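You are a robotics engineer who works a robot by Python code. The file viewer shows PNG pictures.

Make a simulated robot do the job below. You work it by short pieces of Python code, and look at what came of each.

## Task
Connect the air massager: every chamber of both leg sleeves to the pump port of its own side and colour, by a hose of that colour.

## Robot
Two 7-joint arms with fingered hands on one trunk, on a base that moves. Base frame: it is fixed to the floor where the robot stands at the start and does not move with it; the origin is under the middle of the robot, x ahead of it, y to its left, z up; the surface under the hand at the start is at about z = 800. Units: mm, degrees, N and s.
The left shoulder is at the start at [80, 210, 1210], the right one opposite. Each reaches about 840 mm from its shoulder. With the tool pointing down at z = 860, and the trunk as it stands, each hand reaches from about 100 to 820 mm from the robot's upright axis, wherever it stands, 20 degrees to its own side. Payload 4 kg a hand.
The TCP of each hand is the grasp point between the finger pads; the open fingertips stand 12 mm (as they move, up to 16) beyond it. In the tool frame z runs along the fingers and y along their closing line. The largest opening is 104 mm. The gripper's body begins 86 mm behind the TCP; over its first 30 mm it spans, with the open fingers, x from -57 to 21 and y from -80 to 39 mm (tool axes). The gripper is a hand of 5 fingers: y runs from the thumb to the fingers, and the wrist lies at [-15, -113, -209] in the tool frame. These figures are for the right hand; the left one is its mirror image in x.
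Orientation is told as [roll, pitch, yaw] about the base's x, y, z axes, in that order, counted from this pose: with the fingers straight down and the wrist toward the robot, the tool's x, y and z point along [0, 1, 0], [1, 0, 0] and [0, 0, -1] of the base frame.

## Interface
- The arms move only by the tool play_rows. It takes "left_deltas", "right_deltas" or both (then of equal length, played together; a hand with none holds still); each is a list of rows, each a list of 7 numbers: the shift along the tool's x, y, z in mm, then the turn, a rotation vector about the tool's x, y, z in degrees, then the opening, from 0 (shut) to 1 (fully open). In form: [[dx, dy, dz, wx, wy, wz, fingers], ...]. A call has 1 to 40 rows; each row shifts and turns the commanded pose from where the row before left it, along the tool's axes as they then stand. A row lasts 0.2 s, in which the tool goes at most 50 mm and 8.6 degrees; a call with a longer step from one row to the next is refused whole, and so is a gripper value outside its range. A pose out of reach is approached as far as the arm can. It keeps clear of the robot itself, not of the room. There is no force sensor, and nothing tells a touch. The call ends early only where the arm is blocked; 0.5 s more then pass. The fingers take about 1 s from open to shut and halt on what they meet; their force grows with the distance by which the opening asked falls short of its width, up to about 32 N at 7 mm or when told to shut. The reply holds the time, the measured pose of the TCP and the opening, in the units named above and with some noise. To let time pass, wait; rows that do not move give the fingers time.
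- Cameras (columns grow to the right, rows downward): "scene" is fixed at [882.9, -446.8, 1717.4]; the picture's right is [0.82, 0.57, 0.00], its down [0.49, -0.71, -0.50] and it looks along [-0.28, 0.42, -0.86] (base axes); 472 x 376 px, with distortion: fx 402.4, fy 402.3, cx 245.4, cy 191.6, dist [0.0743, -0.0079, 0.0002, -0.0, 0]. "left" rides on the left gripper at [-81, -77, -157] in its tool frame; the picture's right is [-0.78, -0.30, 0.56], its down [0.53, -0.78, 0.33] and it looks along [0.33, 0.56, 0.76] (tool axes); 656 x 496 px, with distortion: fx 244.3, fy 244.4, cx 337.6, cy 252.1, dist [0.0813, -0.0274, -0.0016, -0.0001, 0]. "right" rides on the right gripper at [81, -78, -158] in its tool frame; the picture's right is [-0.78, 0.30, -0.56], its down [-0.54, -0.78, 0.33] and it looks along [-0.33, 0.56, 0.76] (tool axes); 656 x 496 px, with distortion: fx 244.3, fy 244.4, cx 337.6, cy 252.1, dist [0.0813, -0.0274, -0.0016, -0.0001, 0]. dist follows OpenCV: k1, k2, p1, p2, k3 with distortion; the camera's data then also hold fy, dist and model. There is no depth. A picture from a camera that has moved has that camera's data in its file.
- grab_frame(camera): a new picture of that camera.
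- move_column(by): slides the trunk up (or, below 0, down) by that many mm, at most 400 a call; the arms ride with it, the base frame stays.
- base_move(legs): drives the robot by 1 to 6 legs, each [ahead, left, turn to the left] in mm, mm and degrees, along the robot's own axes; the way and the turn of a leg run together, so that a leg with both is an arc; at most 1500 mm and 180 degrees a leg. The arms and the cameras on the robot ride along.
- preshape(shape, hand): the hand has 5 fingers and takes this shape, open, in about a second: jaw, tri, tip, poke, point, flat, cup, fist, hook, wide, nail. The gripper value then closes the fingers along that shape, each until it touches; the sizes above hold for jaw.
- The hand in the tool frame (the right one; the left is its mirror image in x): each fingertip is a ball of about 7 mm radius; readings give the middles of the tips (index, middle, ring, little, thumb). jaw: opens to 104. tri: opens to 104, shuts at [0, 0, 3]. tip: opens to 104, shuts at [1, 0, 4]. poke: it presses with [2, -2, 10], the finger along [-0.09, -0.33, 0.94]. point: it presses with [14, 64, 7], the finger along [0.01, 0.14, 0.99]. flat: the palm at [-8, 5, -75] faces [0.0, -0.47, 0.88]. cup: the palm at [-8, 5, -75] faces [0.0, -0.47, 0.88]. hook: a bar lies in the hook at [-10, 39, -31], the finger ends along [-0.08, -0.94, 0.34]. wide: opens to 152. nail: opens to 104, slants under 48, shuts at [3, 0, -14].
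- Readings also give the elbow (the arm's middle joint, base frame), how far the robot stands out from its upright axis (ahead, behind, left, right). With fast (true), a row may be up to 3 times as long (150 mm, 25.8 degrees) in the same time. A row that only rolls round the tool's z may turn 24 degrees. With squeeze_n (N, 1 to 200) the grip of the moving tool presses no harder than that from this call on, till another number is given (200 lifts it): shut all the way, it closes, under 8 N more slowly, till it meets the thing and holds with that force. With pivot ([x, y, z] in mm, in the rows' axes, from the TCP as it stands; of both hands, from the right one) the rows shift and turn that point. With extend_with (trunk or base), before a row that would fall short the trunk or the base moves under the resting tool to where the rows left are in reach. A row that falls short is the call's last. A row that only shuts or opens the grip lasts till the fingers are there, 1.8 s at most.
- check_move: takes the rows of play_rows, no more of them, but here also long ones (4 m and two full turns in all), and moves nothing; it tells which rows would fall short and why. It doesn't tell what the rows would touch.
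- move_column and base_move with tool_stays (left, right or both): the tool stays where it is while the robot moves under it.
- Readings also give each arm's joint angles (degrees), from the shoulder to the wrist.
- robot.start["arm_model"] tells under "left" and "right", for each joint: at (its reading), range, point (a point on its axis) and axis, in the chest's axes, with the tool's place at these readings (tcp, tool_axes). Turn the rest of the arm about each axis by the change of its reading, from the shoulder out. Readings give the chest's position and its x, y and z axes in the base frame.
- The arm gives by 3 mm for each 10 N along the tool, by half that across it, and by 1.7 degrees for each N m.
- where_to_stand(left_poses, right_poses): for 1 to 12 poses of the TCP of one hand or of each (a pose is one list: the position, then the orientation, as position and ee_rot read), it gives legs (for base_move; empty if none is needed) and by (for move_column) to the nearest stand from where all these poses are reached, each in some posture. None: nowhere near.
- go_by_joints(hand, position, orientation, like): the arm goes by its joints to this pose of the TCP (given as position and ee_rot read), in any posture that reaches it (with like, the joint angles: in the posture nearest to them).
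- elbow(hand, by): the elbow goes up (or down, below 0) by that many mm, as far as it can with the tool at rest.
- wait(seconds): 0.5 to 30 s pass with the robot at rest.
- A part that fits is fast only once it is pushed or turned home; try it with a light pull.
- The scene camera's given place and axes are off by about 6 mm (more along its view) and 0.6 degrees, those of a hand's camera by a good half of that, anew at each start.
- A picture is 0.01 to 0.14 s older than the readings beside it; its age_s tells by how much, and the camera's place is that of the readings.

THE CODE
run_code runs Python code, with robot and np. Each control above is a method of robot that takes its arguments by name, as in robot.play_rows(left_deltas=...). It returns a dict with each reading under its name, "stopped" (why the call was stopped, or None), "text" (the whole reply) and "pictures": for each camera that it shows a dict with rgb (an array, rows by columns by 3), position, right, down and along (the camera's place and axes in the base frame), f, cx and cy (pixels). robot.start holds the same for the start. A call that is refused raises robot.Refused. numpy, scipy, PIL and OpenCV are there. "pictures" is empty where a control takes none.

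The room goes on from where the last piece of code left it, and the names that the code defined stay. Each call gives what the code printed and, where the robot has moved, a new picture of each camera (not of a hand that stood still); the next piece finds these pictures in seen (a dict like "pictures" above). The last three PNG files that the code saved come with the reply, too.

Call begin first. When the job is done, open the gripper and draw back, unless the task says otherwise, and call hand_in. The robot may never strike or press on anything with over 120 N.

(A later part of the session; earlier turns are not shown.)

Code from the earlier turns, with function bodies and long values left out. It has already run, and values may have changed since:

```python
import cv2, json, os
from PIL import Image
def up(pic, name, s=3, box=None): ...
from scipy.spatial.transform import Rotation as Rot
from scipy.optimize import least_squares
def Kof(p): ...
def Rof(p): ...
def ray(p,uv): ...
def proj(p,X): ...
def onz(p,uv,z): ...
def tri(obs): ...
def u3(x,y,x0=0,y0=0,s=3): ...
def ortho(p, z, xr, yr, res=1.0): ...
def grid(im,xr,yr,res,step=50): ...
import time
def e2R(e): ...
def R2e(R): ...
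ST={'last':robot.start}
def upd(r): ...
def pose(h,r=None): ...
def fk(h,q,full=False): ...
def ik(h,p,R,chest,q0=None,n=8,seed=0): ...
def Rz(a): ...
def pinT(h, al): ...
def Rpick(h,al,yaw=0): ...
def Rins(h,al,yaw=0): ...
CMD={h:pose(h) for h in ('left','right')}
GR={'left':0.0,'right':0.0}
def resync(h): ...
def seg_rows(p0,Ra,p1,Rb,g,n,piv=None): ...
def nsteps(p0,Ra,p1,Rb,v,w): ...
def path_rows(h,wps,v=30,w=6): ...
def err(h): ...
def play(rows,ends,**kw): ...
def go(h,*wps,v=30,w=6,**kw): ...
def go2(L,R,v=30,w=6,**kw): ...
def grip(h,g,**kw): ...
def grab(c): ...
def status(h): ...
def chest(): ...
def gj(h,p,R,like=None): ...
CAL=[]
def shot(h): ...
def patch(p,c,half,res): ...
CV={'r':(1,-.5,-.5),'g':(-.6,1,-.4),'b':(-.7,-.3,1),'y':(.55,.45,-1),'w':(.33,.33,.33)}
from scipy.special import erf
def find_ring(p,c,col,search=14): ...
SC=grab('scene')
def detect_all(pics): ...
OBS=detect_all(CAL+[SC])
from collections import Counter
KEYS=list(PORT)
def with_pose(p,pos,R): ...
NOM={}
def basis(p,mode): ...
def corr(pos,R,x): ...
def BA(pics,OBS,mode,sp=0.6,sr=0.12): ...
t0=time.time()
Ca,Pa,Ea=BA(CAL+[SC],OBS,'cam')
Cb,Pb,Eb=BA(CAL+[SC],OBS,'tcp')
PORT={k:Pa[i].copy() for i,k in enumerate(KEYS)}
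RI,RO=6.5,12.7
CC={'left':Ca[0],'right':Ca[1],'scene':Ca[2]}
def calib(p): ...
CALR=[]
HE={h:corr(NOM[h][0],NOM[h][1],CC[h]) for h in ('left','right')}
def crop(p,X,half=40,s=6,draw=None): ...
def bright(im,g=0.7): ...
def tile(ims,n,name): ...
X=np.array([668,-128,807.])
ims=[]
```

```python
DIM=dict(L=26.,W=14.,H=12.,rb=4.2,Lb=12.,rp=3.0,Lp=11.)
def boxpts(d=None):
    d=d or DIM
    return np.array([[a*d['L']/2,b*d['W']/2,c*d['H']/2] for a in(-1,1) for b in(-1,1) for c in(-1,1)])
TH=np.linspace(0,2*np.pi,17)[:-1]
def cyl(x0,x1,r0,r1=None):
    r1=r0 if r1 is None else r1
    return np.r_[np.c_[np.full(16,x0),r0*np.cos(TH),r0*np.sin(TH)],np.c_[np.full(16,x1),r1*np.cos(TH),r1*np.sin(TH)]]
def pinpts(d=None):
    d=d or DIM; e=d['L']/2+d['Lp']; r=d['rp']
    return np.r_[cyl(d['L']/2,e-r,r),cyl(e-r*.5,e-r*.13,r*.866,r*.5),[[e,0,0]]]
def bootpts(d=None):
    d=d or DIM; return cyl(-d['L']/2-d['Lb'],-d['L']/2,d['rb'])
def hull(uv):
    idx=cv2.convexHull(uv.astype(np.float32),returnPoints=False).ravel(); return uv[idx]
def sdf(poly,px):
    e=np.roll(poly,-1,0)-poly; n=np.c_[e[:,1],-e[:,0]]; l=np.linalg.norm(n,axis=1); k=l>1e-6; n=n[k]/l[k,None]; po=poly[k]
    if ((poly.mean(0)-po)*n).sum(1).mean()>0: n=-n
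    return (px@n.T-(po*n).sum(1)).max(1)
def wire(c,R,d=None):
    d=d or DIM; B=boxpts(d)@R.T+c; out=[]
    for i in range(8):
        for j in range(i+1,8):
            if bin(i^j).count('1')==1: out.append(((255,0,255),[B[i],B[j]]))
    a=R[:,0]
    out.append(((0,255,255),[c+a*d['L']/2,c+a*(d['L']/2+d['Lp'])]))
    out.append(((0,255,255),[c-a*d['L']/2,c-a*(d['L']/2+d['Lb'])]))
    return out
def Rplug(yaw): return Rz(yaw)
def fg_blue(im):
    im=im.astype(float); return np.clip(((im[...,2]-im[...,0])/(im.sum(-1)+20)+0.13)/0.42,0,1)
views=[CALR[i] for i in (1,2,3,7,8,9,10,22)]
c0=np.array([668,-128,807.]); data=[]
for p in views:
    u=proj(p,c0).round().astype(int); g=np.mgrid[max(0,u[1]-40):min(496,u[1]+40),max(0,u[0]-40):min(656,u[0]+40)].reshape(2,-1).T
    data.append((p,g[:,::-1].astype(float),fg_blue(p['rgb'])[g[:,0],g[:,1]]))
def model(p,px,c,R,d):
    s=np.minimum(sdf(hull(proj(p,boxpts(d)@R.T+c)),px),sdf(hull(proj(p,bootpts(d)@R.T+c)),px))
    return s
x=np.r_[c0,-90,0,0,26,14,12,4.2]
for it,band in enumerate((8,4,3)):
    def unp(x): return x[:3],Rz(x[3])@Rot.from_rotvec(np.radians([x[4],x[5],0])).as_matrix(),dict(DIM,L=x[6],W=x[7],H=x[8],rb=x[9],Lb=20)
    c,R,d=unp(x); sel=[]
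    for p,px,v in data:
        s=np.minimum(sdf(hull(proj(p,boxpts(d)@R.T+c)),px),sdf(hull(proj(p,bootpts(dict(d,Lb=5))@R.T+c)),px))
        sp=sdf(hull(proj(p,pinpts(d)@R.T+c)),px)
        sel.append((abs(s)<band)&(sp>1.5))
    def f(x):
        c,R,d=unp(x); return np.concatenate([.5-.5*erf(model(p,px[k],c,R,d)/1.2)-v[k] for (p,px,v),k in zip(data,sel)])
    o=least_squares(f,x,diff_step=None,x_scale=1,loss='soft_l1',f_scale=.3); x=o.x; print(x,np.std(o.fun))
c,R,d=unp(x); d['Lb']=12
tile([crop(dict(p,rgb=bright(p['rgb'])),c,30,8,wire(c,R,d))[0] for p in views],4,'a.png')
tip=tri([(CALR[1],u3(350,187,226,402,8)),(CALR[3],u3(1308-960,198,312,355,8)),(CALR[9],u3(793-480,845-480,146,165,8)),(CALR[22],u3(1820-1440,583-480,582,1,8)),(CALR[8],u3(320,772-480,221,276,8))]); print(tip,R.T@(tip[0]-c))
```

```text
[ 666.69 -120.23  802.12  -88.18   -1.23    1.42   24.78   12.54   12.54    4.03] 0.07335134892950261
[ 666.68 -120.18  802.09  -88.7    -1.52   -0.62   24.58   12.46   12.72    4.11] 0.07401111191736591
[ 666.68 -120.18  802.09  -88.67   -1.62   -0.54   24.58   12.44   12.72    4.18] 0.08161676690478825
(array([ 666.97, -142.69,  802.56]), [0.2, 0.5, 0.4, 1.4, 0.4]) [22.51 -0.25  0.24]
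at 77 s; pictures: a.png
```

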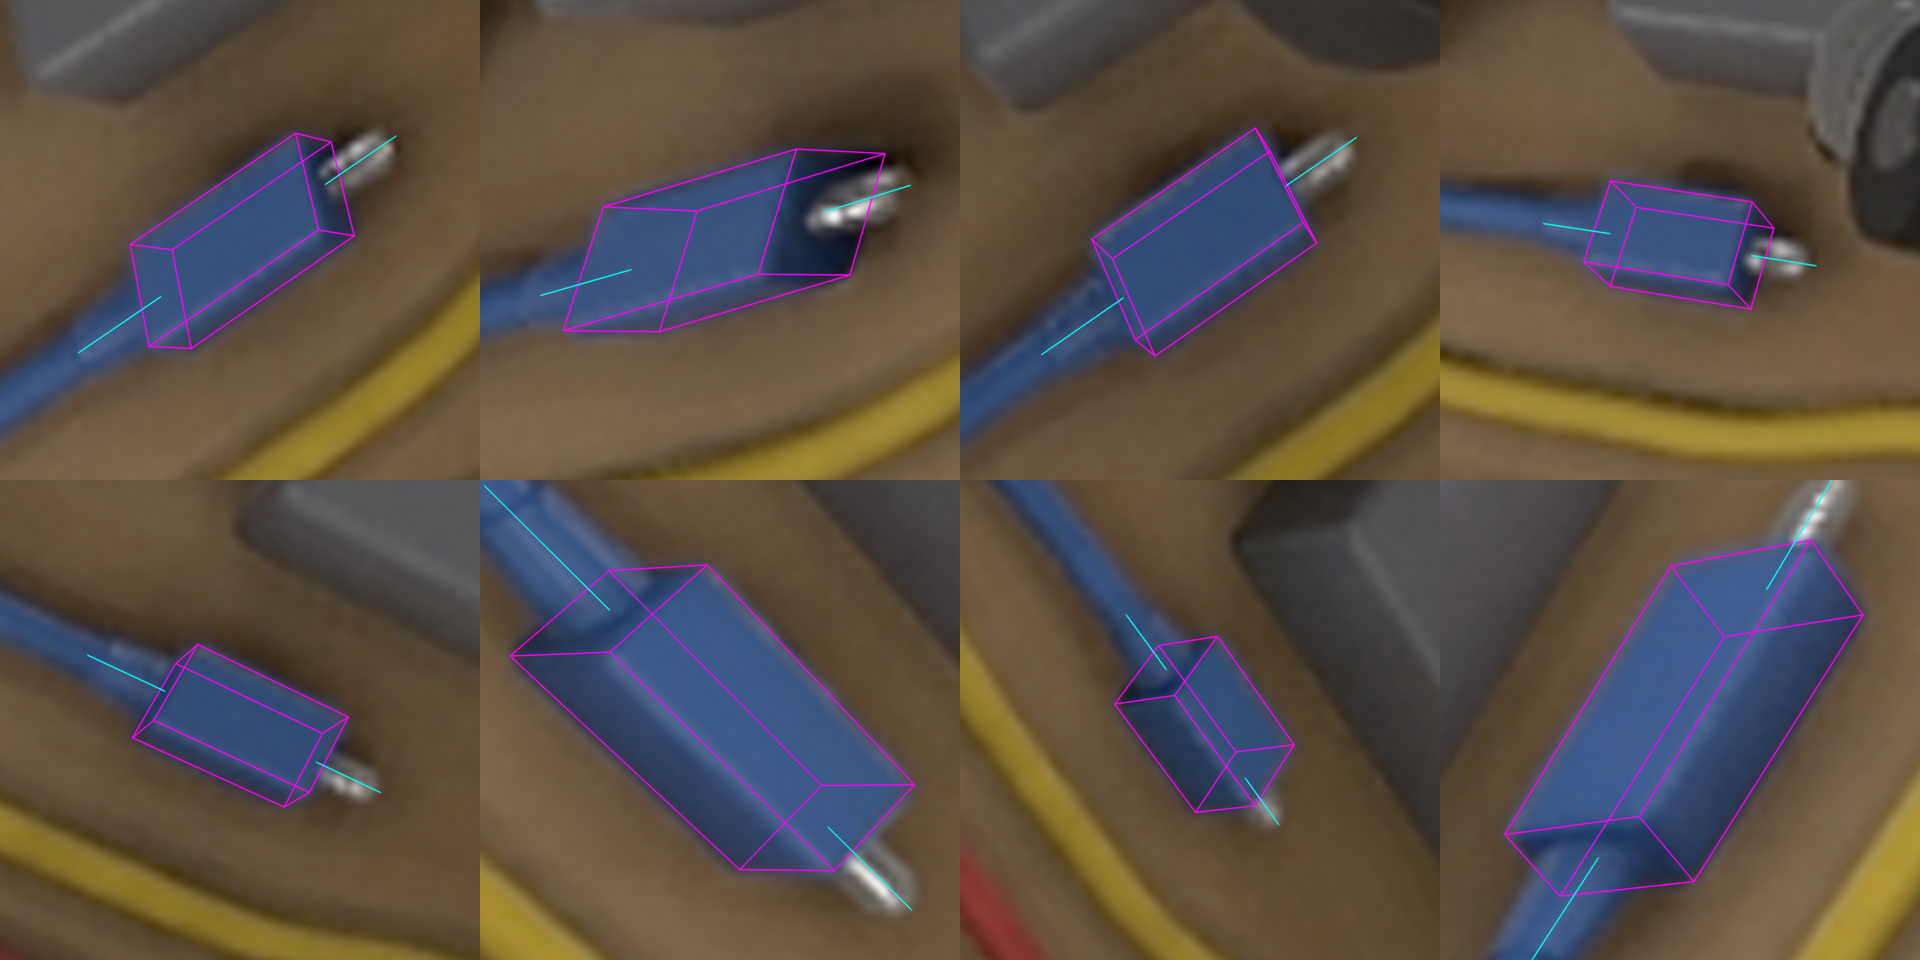

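```python
DIM.update(L=24.8,W=12.6,H=12.6,rb=4.1,Lb=11,rp=2.6,Lp=10.2); ZP=802.1; ZT=795.8
xr=(360,900);yr=(-520,560)
Image.fromarray(bright(grid(ortho(CALR[-1],ZP+3,xr,yr,0.6),xr,yr,0.6))).save('a.png')
ims=[]
for i,k in ((3,'PRw'),(3,'PLy'),(2,'SRr'),(8,'PLy'),(20,'PRw'),(15,'PLy')):
    im=patch(CALR[i],PORT[k],16,0.1)[0].astype(np.uint8); im=bright(im,.5)
    for r_ in (2.5,5): cv2.circle(im,(160,160),int(r_*10),(0,255,255),1)
    ims.append(im)
tile(ims,6,'b.png')
```

```text
at 77 s; pictures: a.png, b.png
```

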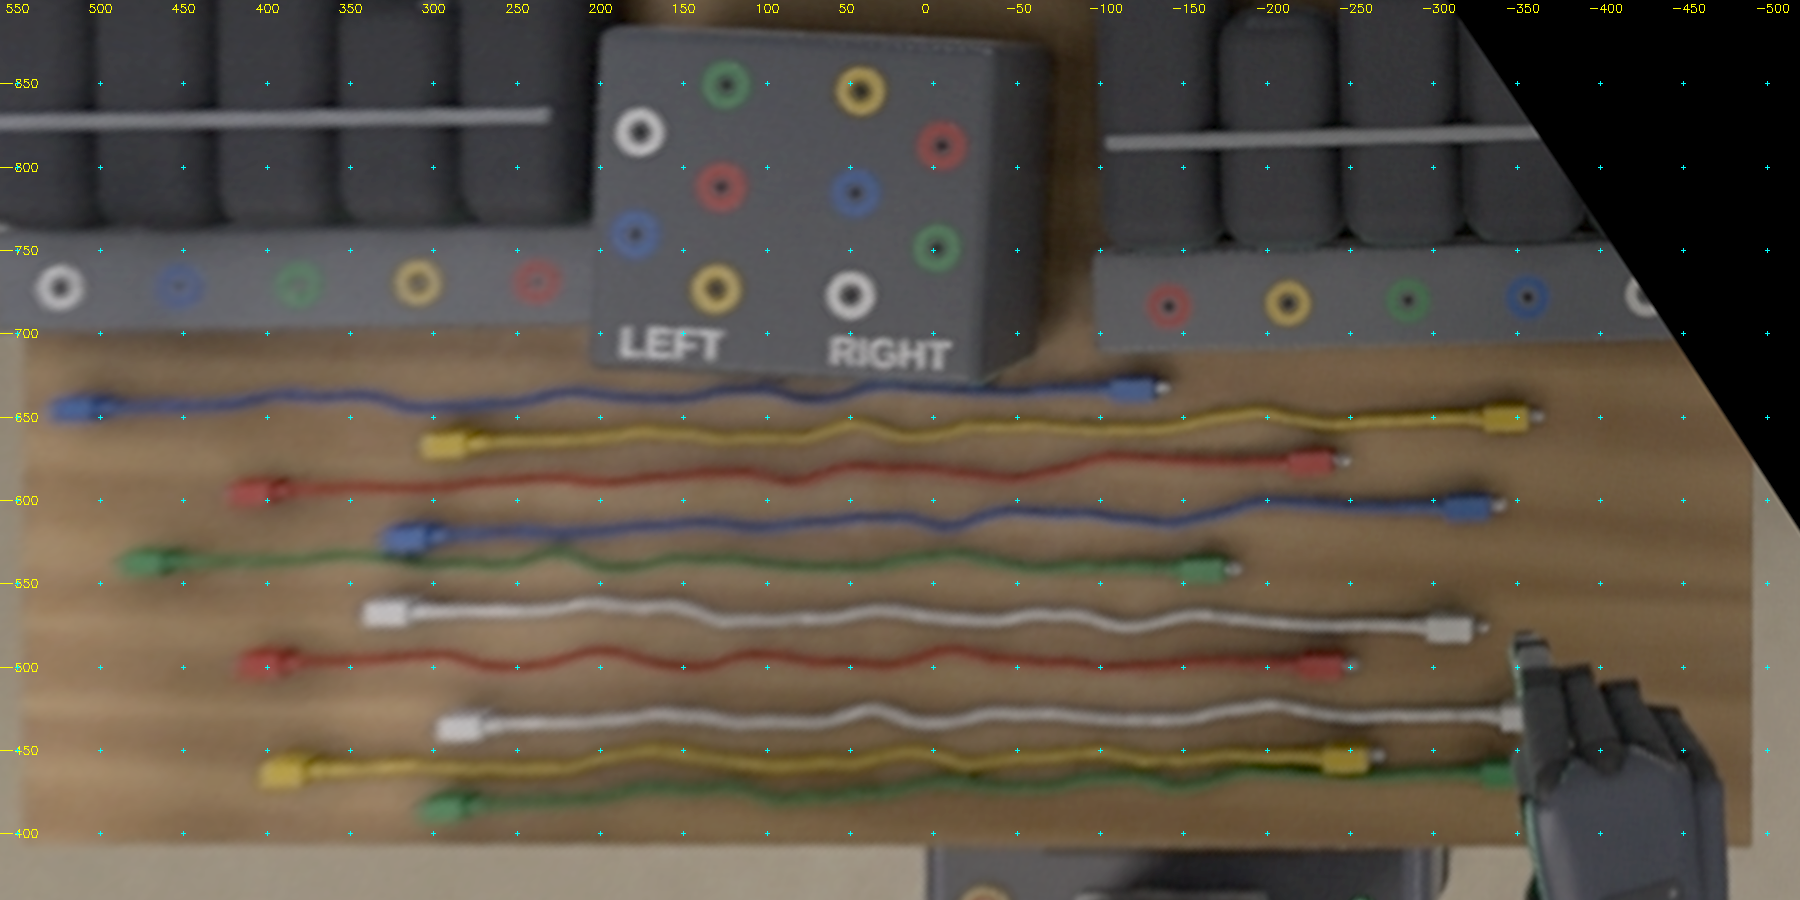

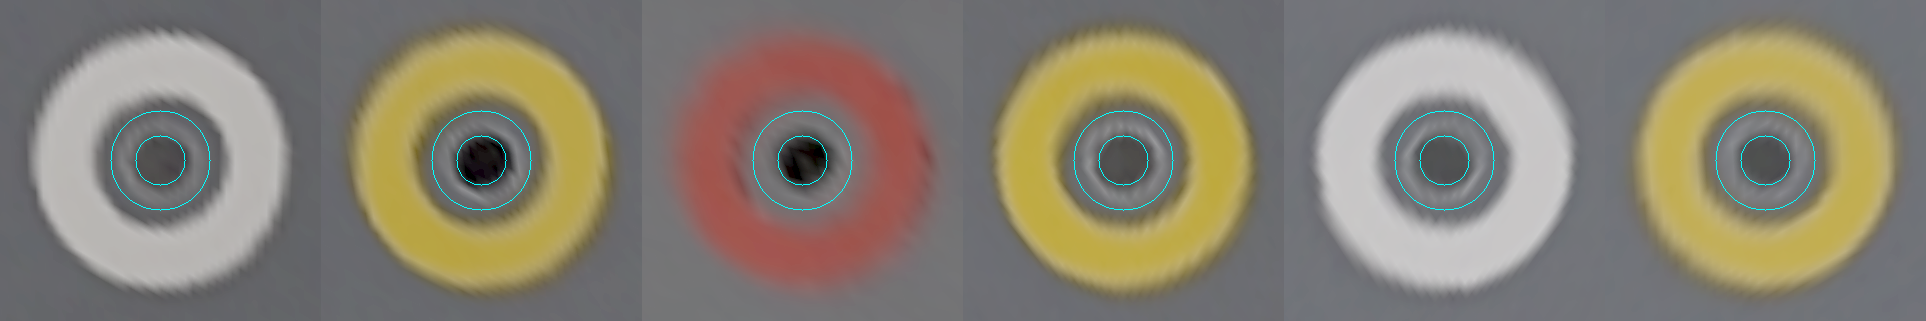

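```python
def unit(v): v=np.array(v,float); return v/np.linalg.norm(v)
def scene():
    p=grab('scene'); q=with_pose(p,*CC['scene_pose']); q['cal']=True; return q
T=np.array([730,-270,1400.]); d=unit(CC['scene_pose'][0]-T)
z=unit(np.array([1,0.1,0])-d*(d@np.array([1,0.1,0]))); Ra=np.stack([np.cross(d,z),d,z],1); Rb=np.stack([d,np.cross(z,d),z],1)
grip('right',0.125)
go('right',([640,-330,1200],e2R([10,-40,0])),(T,Ra)); status('right')
upd(robot.wait(seconds=0.5)); pa=scene(); Pa_,Ra_=pose('right')
go('right',(T,Rb)); status('right')
upd(robot.wait(seconds=0.5)); pb=scene(); Pb_,Rb_=pose('right')
print(ST['last']['right_fingertips'])
def toolview(p,P,R,ax,lev,ur,vr,res=0.2):
    # plane in the tool frame: columns = axis ax, rows = z
    us=np.arange(ur[0],ur[1],res); vs=np.arange(vr[0],vr[1],res); V,U=np.meshgrid(vs,us,indexing='ij')
    Q=np.zeros(U.shape+(3,)); Q[...,ax]=U; Q[...,2]=V; Q[...,1-ax]=lev
    uv=proj(p,Q@R.T+P).astype(np.float32); im=bright(cv2.remap(p['rgb'],uv[...,0],uv[...,1],cv2.INTER_CUBIC),.6)
    for u in range(int(np.ceil(ur[0]/20)*20),ur[1],20):
        cv2.putText(im,str(u),(int((u-ur[0])/res)-10,12),0,.4,(255,255,0),1)
        for v in range(int(np.ceil(vr[0]/20)*20),vr[1],20):
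            cv2.drawMarker(im,(int((u-ur[0])/res),int((v-vr[0])/res)),(0,255,255),cv2.MARKER_CROSS,7,1)
            cv2.putText(im,str(v),(2,int((v-vr[0])/res)+4),0,.4,(255,255,0),1)
    return im
Image.fromarray(np.hstack([toolview(pa,Pa_,Ra_,0,20,(-80,60),(-150,30)),toolview(pb,Pb_,Rb_,1,0,(-100,80),(-150,30))])).save('a.png')
```

```text
right [ 729.5 -269.9 1398.8] [ 59.6 -53.4 -48.2] w 12.1 q [-30.4 106.7  71.2  98.1 -10.6 -67.5 -46.9] el [ 422.7   -6.  1286.7] err [-0.5  0.1 -1.2] [0.04 0.32 0.12]
right [ 730.4 -270.5 1400.4] [ 69.7  31.  -84.5] w 12.1 q [-26.3 109.6  46.4  75.  -69.4 -87.1  78.8] el [ 435.4  -28.4 1298.8] err [ 0.4 -0.5  0.4] [ 0.11  0.07 -0.18]
[[0.0, 14.7, 4.1], [-8.8, -2.9, -47.6], [-24.6, -7.2, -54.6], [-36.9, -8.1, -61.6], [0.0, -14.9, 2.6]]
at 87 s; pictures: scene, right, a.png
```

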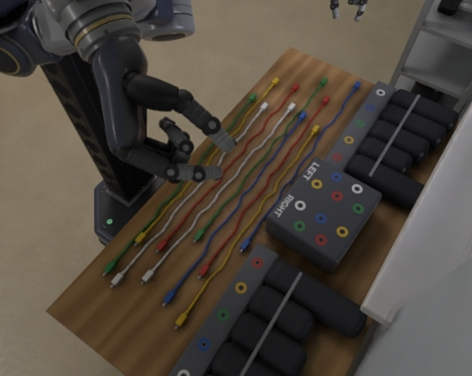

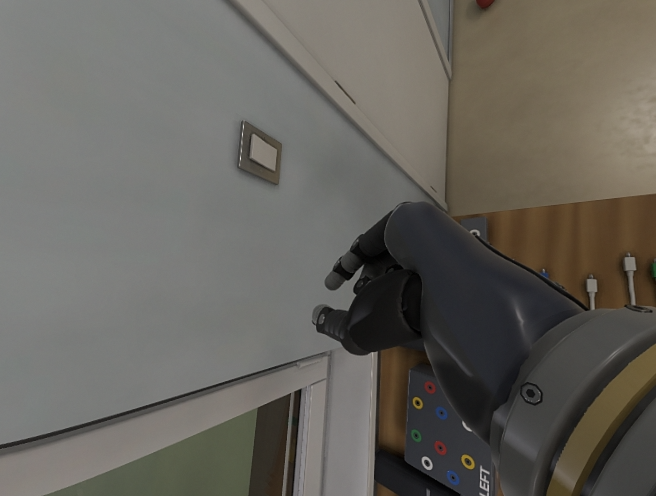

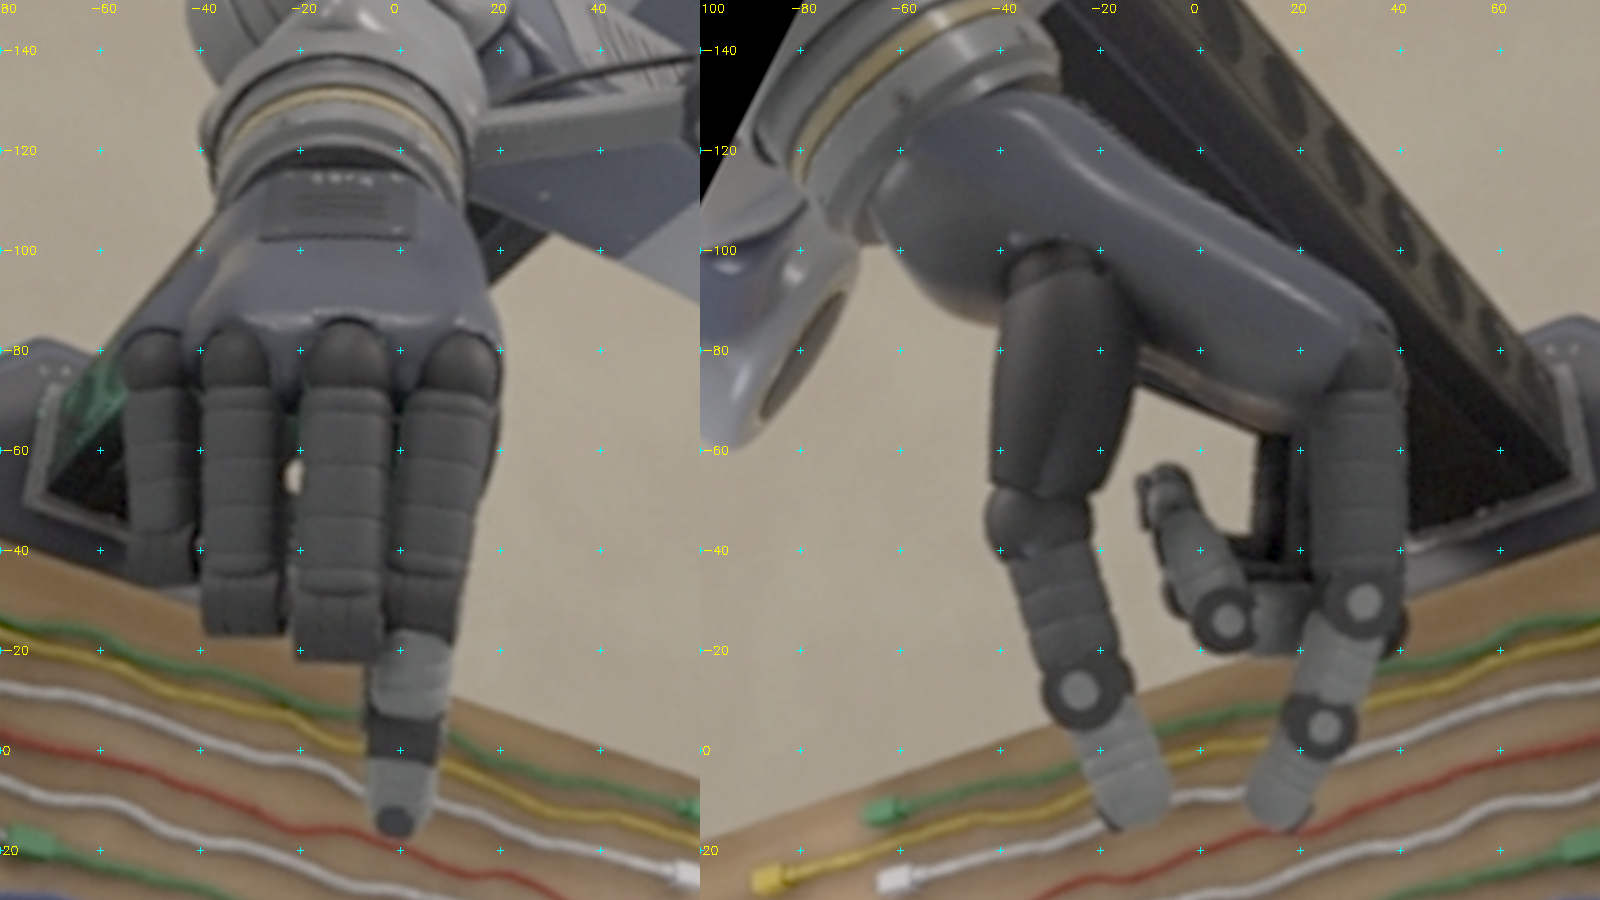

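```python
def hcam(h,p=None):
    return calib(p or grab(h))
def toolcam(h,p):  # the picture with its camera placed in the tool frame
    return with_pose(p,*HE[h])
def ball(c,r,p):
    d=unit(c-p['position']); a=unit(np.cross(d,[0.1,0.2,1])); b=np.cross(d,a); t=np.linspace(0,2*np.pi,33)
    return c+r*(np.outer(np.cos(t),a)+np.outer(np.sin(t),b))
def tipsdraw(h,p):
    f=np.array(p['st'][h+'_fingertips']); return [((0,255,0),ball(f[i],7,p)) for i in (0,4)]
GP=np.array([0,0,3.5])   # pinch point in the tool frame
def tcp_for(X,R): return np.array(X,float)-R@GP
GR['right']=0.22
go('right',(T,Ra),([640,-330,1200],e2R([10,-40,0])),([640,-330,1000],e2R([0,-15,0])))
R=Rpick('right',45,2)
go('right',(tcp_for([650,-340,870],R),R)); status('right')
upd(robot.wait(seconds=0.5))
p=hcam('right'); pt=toolcam('right',p)
a=crop(dict(pt,rgb=bright(p['rgb'])),GP,60,7,tipsdraw('right',pt))[0]
b=crop(dict(p,rgb=bright(p['rgb'])),[650,-342,ZP],60,7,wire(np.array([650,-342,ZP]),Rz(-88)))[0]
tile([a,b],2,'a.png'); print(ST['last']['right_fingertips'])
```

```text
right [ 648.4 -337.5  873.4] [-45.2   0.1   1.9] w 19.9 q [-15.4  18.2  26.7  92.1 -35.9 -59.2 -27.1] el [ 258.6 -136.   916.8] err [-1.51  0.03  0.93] [-0.2   0.09 -0.1 ]
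[[-0.5, 17.6, 3.9], [-9.3, -3.2, -45.1], [-24.6, -7.2, -54.6], [-36.9, -8.1, -61.6], [0.0, -19.0, 3.0]]
at 96 s; pictures: scene, right, a.png
```

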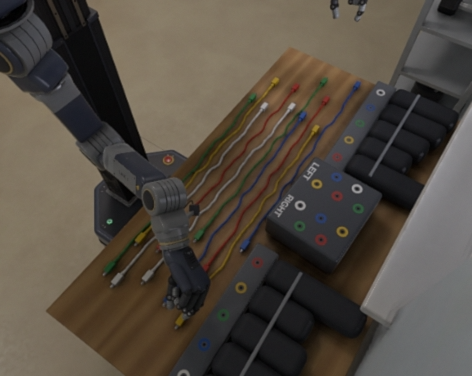

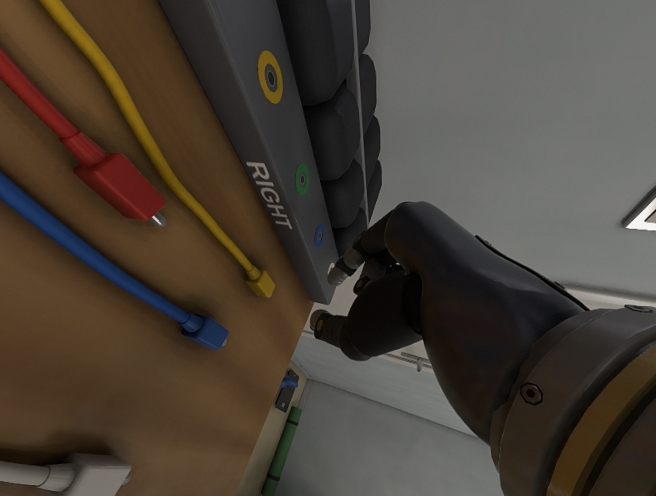

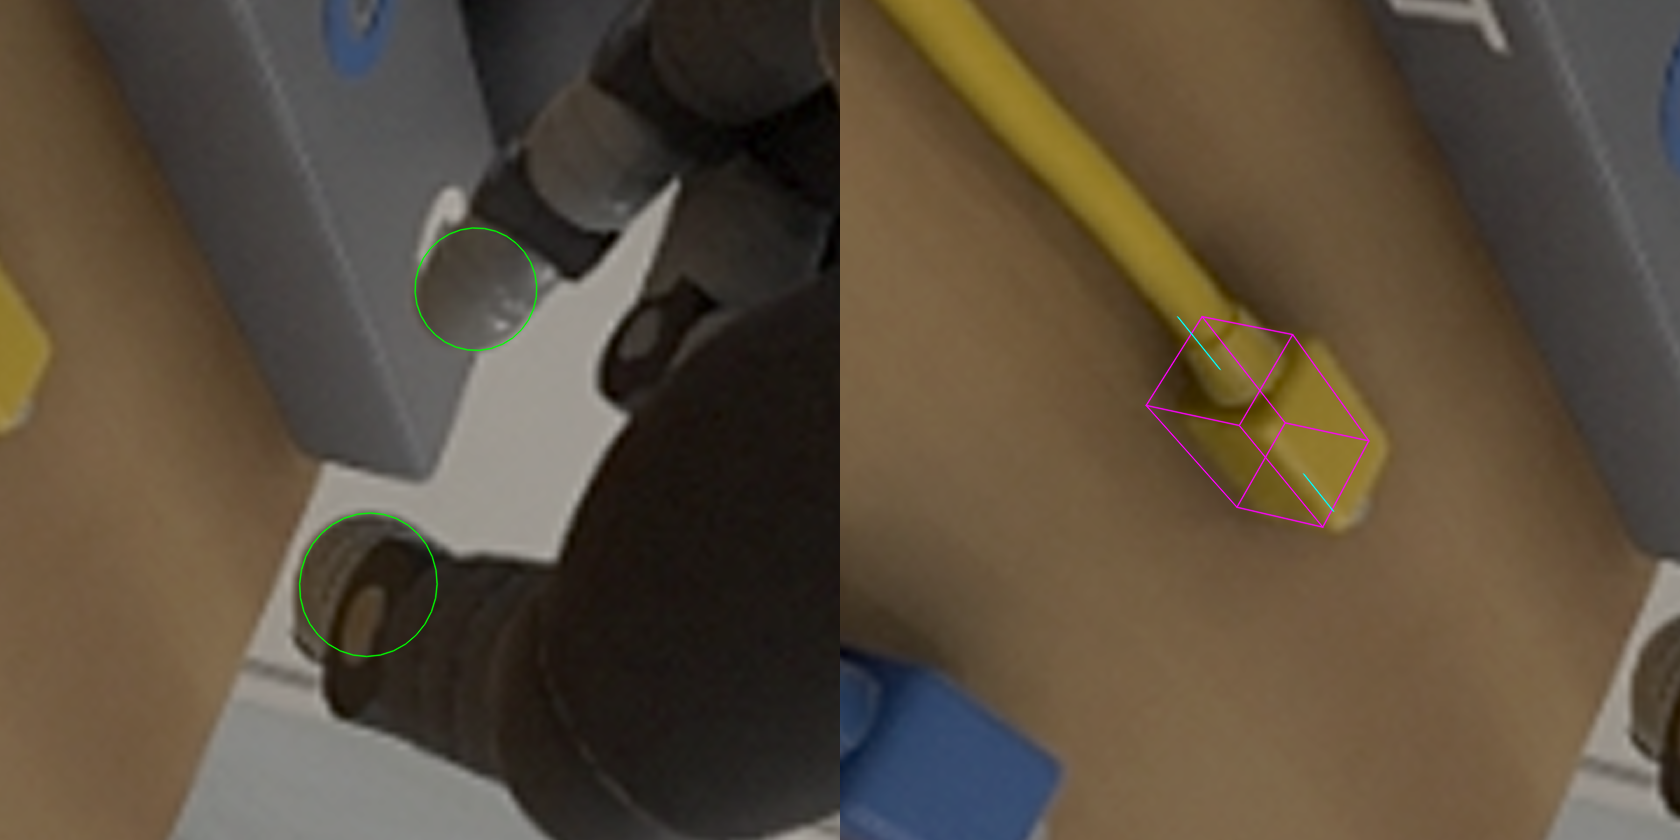

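```python
from scipy.ndimage import map_coordinates
def like(im,col):
    im=np.asarray(im,float); s=im.sum(-1)+12; r,g,b=im[...,0],im[...,1],im[...,2]
    if col=='r': v=((r-g)/s-0.17)/0.16
    elif col=='g': v=((g-r)/s-0.03)/0.14
    elif col=='b': v=((b-r)/s-0.06)/0.12
    elif col=='y': v=np.minimum(((g-b)/s-0.17)/0.08,(0.26-(r-g)/s)/0.06)
    else: v=np.minimum((0.10-(np.max(im,-1)-np.min(im,-1))/s)/0.04,(b-70)/40)
    return np.clip(v,0,1)
def samp(im,uv): return np.stack([map_coordinates(im[...,k],[uv[...,1],uv[...,0]],order=1,mode='nearest') for k in range(3)],-1)
def edge_pts(p,c,R):
    # visible edges of box and boot: points and directions in the plug frame, flag outline
    cam=R.T@(p['position']-c); hs=np.array([DIM['L'],DIM['W'],DIM['H']])/2; P=[];D=[];S=[]
    for ax in range(3):
        a,b=[k for k in range(3) if k!=ax]
        for sa in(-1,1):
            for sb in(-1,1):
                va=sa*cam[a]>hs[a]; vb=sb*cam[b]>hs[b]
                if not(va or vb): continue
                for t in np.linspace(-hs[ax]+1.5,hs[ax]-1.5,12 if ax==0 else 6):
                    q=np.zeros(3);q[ax]=t;q[a]=sa*hs[a];q[b]=sb*hs[b]; d=np.zeros(3);d[ax]=1
                    P.append(q);D.append(d);S.append(1 if va!=vb else 0)
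    n=unit(np.cross([1,0,0],cam))
    for sg in(-1,1):
        for t in np.linspace(1.5,DIM['Lb']-2,5):
            P.append(np.array([-hs[0]-t,0,0])+sg*n*(DIM['rb']+0.3-0.055*t));D.append(np.array([1.,0,0]));S.append(2)
    return np.array(P),np.array(D),np.array(S)
def measure(p,c,R,col,rng=2.5,occ=None):
    im=p['rgb'].astype(float); P,D,S=edge_pts(p,c,R); uv=proj(p,P@R.T+c); t=proj(p,(P+D*.5)@R.T+c)-uv; t/=np.linalg.norm(t,axis=1)[:,None]+1e-9
    n=np.c_[t[:,1],-t[:,0]]; cen=proj(p,np.where((S==2)[:,None],P*[1,0,0],0)@R.T+c); n*=np.sign(((uv-cen)*n).sum(1))[:,None]
    hb=hull(proj(p,boxpts()@R.T+c)); ho=hull(proj(p,bootpts(dict(DIM,Lb=25))@R.T+c)); hp=hull(proj(p,pinpts()@R.T+c))
    sb,so,sp=sdf(hb,uv),sdf(ho,uv),sdf(hp,uv); cam=R.T@(p['position']-c)
    ks=np.arange(-rng-1,rng+1.01,.25); out=[]
    for i in range(len(P)):
        if not(4<uv[i,0]<im.shape[1]-5 and 4<uv[i,1]<im.shape[0]-5): continue
        if S[i]==2 and sb[i]<2: continue
        if S[i]==1 and (so[i]<2 or sp[i]<1.5): continue
        if S[i]==0 and ((so[i]<1.5 and cam[0]<0) or (sp[i]<1.5 and cam[0]>0) or sb[i]>-2.5): continue
        if occ is not None and occ(uv[i]): continue
        pr=np.mean([samp(im,uv[i]+np.outer(ks,n[i])+t[i]*o) for o in(-.6,0,.6)],0)
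        g=np.linalg.norm(pr[4:]-pr[:-4],axis=1); kk=ks[2:-2]
        if S[i]:
            a=samp(im,uv[i]+np.outer(kk-1.8,n[i])); b=samp(im,uv[i]+np.outer(kk+1.8,n[i]))
            la,lb=like(a,col),like(b,col)
            if col=='w': w=np.clip(la*2,0,1)*np.clip((a[:,2]-b[:,2])/20,0,1)
            else: w=np.clip(la-lb,0,1)
        else:
            a=samp(im,uv[i]+np.outer(kk-1.8,n[i])); b=samp(im,uv[i]+np.outer(kk+1.8,n[i])); w=np.minimum(like(a,col),like(b,col))
        j=np.argmax(g*(w>.5))
        if w[j]<=.5 or j in(0,len(g)-1) or g[j]<(6 if S[i] else 9) or g[j]<g[j-1] or g[j]<g[j+1]: continue
        lo,hi=max(0,j-4),min(len(g),j+5); ww=np.clip(g[lo:hi]-.6*g[j],0,None); off=(kk[lo:hi]*ww).sum()/ww.sum()
        out.append((P[i],uv[i]+off*n[i],n[i],1.0 if S[i]==1 else .5))
    return out
def apply(c,R,x): return c+R@x[:3],R@Rot.from_rotvec(np.radians(x[3:])).as_matrix()
def coarse(views,c,R,col,sig,its=((10,4),(6,2.5))):
    x=np.zeros(6); sig=np.array(sig,float)
    for band,bl in its:
        cc,RR=apply(c,R,x); data=[]
        for p in views:
            u=proj(p,cc).round().astype(int); H,W=p['rgb'].shape[:2]
            g=np.mgrid[max(0,u[1]-50):min(H,u[1]+50),max(0,u[0]-50):min(W,u[0]+50)].reshape(2,-1).T; px=g[:,::-1].astype(float)
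            if len(px)==0: continue
            k=sdf(hull(proj(p,boxpts()@RR.T+cc)),px)<band
            v=cv2.GaussianBlur(like(p['rgb'],col),(0,0),bl/1.6)
            data.append((p,px[k],v[g[k,0],g[k,1]]))
        def f(x):
            cc,RR=apply(c,R,x)
            return np.concatenate([(.5-.5*erf(model(p,px,cc,RR,dict(DIM,Lb=40,rb=3.6))/bl)-v) for p,px,v in data]+[x/sig])
        x=least_squares(f,x,x_scale=sig,max_nfev=25).x
    return x
def fitplug(views,c,R,col,sig=(10,10,.3,3,1,10),do_coarse=True,verbose=True,x=None):
    c=np.array(c,float); sig=np.array(sig,float)
    if x is None: x=coarse(views,c,R,col,sig) if do_coarse else np.zeros(6)
    for rng in (3,2,1.5,1.5):
        cc,RR=apply(c,R,x); ms=[(p,measure(p,cc,RR,col,rng)) for p in views]; ms=[(p,[np.array(a) for a in zip(*m)]) for p,m in ms if len(m)]
        def f(x):
            cc,RR=apply(c,R,x)
            return np.concatenate([((proj(p,P@RR.T+cc)-uv)*n).sum(1)*w/0.35 for p,(P,uv,n,w) in ms]+[x/sig])
        o=least_squares(f,x,x_scale=sig,loss='soft_l1'); x=o.x
    cov=np.linalg.inv(o.jac.T@o.jac); cc,RR=apply(c,R,x)
    J=np.zeros((3,6)); J[:,:3]=np.eye(3); e=DIM['L']/2+DIM['Lp']; J[1,5]=np.radians(e); J[2,4]=-np.radians(e)
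    if verbose: print('fit n',[len(m[0]) for p,m in ms],'rms',round(float(np.std(o.fun[:-6])*.35),2),'x',x,'sd',np.sqrt(np.diag(cov)),'tip sd',np.sqrt(np.diag(J@cov@J.T)))
    ST['fit']=ms
    return cc,RR
def show(p,c,R,half=36,s=8,extra=()):
    return crop(dict(p,rgb=bright(p['rgb'])),c,half,s,wire(c,R)+list(extra))[0]
def yawof(R): return np.degrees(np.arctan2(R[1,0],R[0,0]))
def rings(p,search=6,keys=None):
    out={}
    for k in keys or PORT:
        u=proj(p,PORT[k]); H,W=p['rgb'].shape[:2]
        if not(0<u[0]<W and 0<u[1]<H): continue
        d=find_ring(p,PORT[k],k[2],search)
        if d and d['q']<0.13 and d['ncc']>0.85 and abs(d['ro']-RO)<0.7 and abs(d['ri']-RI)<0.9: out[k]=d
    return out
def pnp(p,search=6,sp=1.2,sr=0.2,verbose=True):
    rs=rings(p,search)
    if not rs:
        if verbose: print('pnp: no rings')
        return p
    X=np.array([PORT[k] for k in rs]); uv=np.array([d['uv'] for d in rs.values()]); pos,R=p['position'],Rof(p); s=np.array([sp]*3+[sr]*3)
    def f(x): return np.r_[(proj(with_pose(p,*corr(pos,R,x)),X)-uv).ravel()/0.15,x/s]
    o=least_squares(f,np.zeros(6),loss='soft_l1',f_scale=2); q=with_pose(p,*corr(pos,R,o.x))
    if verbose: print('pnp',p['cam'],list(rs),'shift',q['position']-pos,'rot',o.x[3:],'rms',round(float(np.std(o.fun[:-6])*.15),2))
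    return q
pp=pnp(p)
c1,R1=fitplug([pp],[650,-342,ZP],Rz(-88),'y'); print(c1,yawof(R1))
c2,R2=fitplug([CALR[2],CALR[11],CALR[12]],[650,-342,ZP],Rz(-88),'y',sig=(10,10,3,3,3,10)); print(c2,yawof(R2))
tile([show(pp,c1,R1),show(pp,c2,R2),show(CALR[2],c2,R2)],3,'a.png')
```

```text
pnp right ['SRy', 'SRg', 'SRb'] shift [-1.23  0.74 -1.7 ] rot [ 0.03 -0.12 -0.1 ] rms 0.05
fit n [49] rms 0.2 x [ 0.83 -0.59  0.15  1.9  -0.11 -0.94] sd [0.53 0.21 0.33 1.   0.65 0.56] tip sd [0.53 0.28 0.39]
[ 649.44 -342.85  802.25] -88.94296089598633
fit n [38, 43, 44] rms 0.25 x [ 1.29 -0.47 -0.04 -1.56 -1.22 -1.33] sd [0.14 0.11 0.27 0.83 1.23 0.53] tip sd [0.14 0.25 0.58]
[ 649.58 -343.3   802.06] -89.31233664644758
at 96 s; pictures: a.png
```

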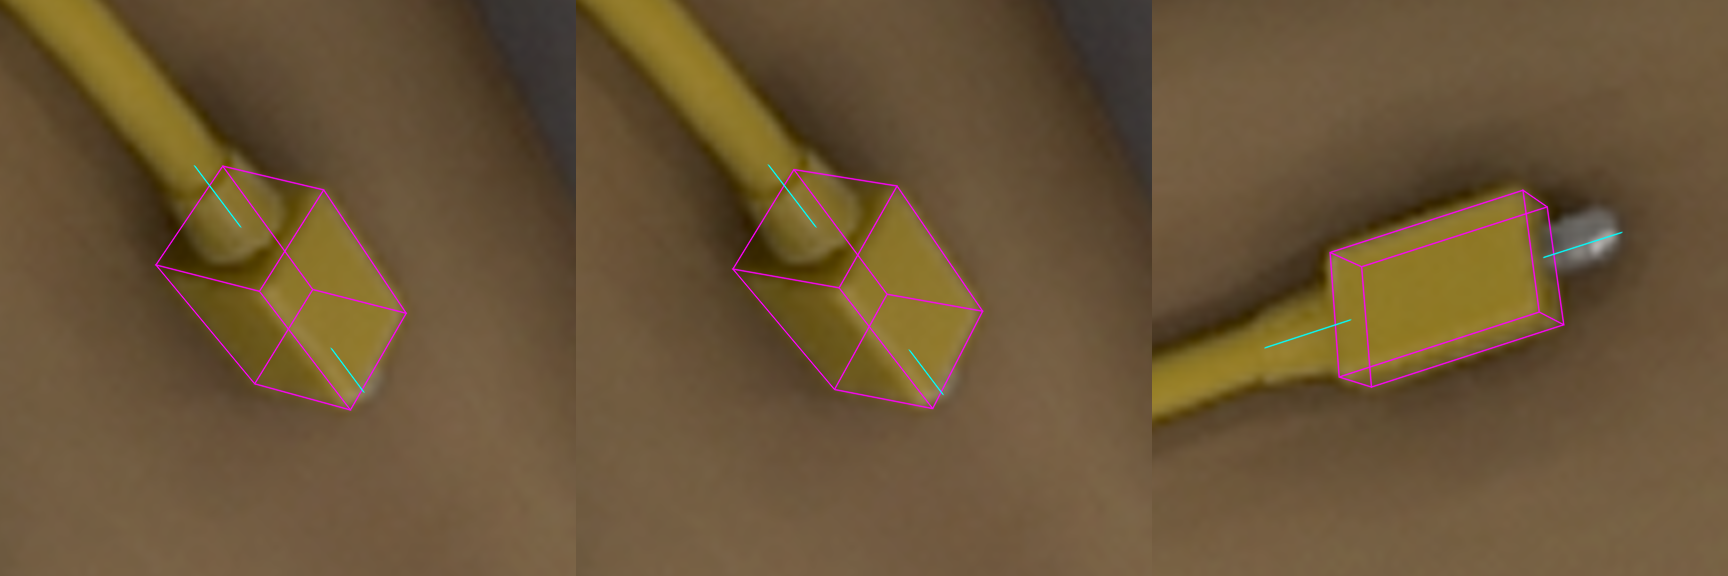

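```python
def oshow(p,z,xr,yr,res,step=20):
    return grid(bright(ortho(p,z,xr,yr,res)),xr,yr,res,step)
a=oshow(CALR[2],825.3,(670,790),(-380,-90),0.25)
b=oshow(CALR[4],880.4,(680,900),(-100,190),0.25)
Image.fromarray(np.vstack([a,b])).save('a.png')
print('strap',tri([(CALR[1],(213,311)),(CALR[2],(756-656,303)),(CALR[7],(312,241))]))
print('sill',tri([(CALR[1],(191,222)),(CALR[4],(339,183)),(CALR[6],(1761-1312,183))]))
```

```text
strap (array([ 817.12, -123.57,  851.42]), [0.9, 0.3, 0.8])
sill (array([ 953.31, -141.08,  902.84]), [0.4, 2.9, 3.9])
at 96 s; pictures: a.png
```

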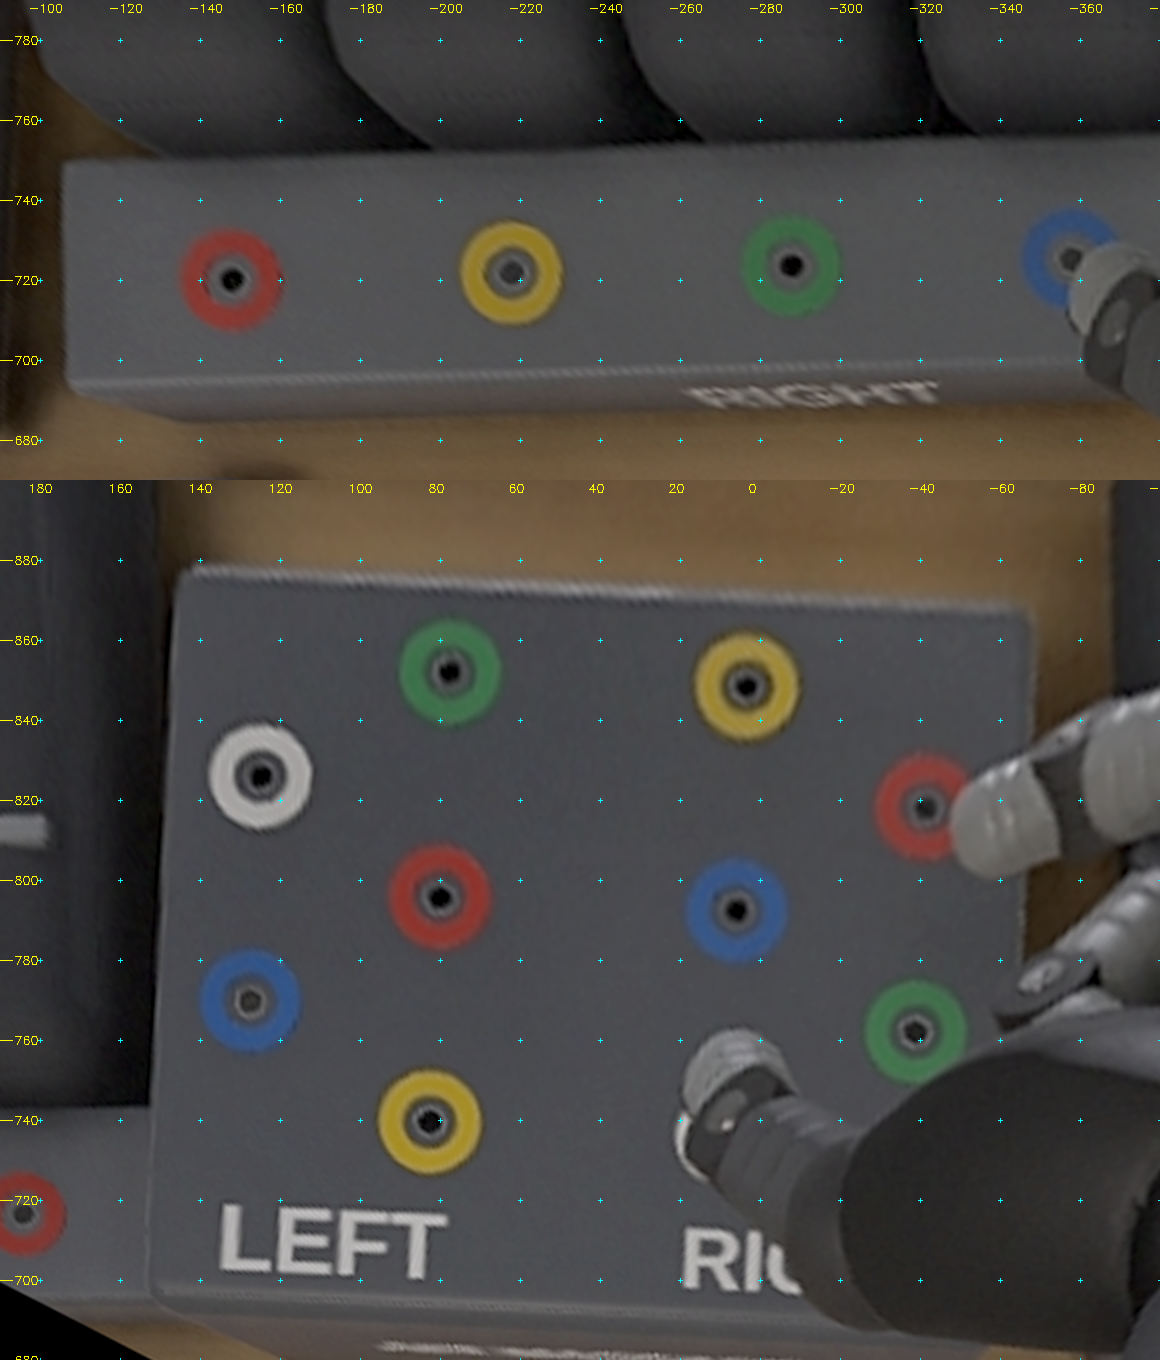

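```python
def true_pose(h,p):
    t,Rc=HE[h]; R=Rof(p)@Rc.T; return p['position']-R@t,R
OFF={'left':np.zeros(3),'right':np.zeros(3)}
def look(h,wait=0.5,verbose=True):
    if wait: upd(robot.wait(seconds=wait))
    p=pnp(hcam(h),verbose=verbose); P,R=true_pose(h,p); OFF[h]=P-CMD[h][0]
    if verbose: print(h,'true tcp',P,R2e(R),'off',OFF[h])
    return p
def to(h,X,R,**kw): return go(h,(tcp_for(X,R)-OFF[h],R),**kw)
h='right'; p=look(h)
R=Rpick(h,45,yawof(R2)+90+4); X=c2-2*R2[:,0]; X[2]=ZT+7.8
to(h,X+[0,0,22],R,v=20); p=look(h); status(h)
c1,R1=fitplug([p],c2,R2,'y'); print(c1,yawof(R1))
to(h,X,R,v=6); p=look(h); status(h)
P,Rt=true_pose(h,p); print('pinch',P+Rt@GP,'want',X)
pt=toolcam(h,p)
tile([show(p,c1,R1,50,8),crop(dict(pt,rgb=bright(p['rgb'])),GP,50,8,tipsdraw(h,pt))[0]],2,'a.png')
```

```text
pnp right ['SRy', 'SRg', 'SRb'] shift [-1.24  0.8  -1.65] rot [ 0.02 -0.11 -0.1 ] rms 0.04
right true tcp [ 647.7  -333.44  869.51] [-44.98   0.35   1.87] off [-2.22  4.09 -2.96]
pnp: no rings
right true tcp [ 650.24 -342.11  830.04] [-45.2    0.24   4.48] off [-1.33  0.81 -1.  ]
right [ 649.9 -341.8  830.7] [-45.3   0.3   4.5] w 19.9 q [-13.9  14.9  26.8  87.4 -33.9 -51.1 -26.4] el [ 240.1 -142.5  913.9] err [-1.67  1.12 -0.34] [-0.32  0.28 -0.19]
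fit n [46] rms 0.49 x [ 8.23  3.93  0.23  2.41 -2.64 -2.45] sd [0.78 0.4  0.37 1.36 0.92 0.95] tip sd [0.78 0.44 0.47]
[ 653.62 -351.48  802.36] -91.74810238652238
pnp: no rings
right true tcp [ 650.01 -337.62  809.71] [-45.41  -0.02   4.52] off [-0.68  2.03  2.64]
right [ 649.9 -340.7  810.6] [-45.5   0.    4.4] w 21.6 q [-14.3  13.9  26.7  84.2 -36.2 -47.7 -22.5] el [ 236.1 -143.6  916.1] err [-0.78 -1.05  3.53] [-0.5  -0.04 -0.29]
pinch [ 650.21 -340.1   807.25] want [ 649.56 -341.3   803.6 ]
at 100 s; pictures: scene, right, a.png
```

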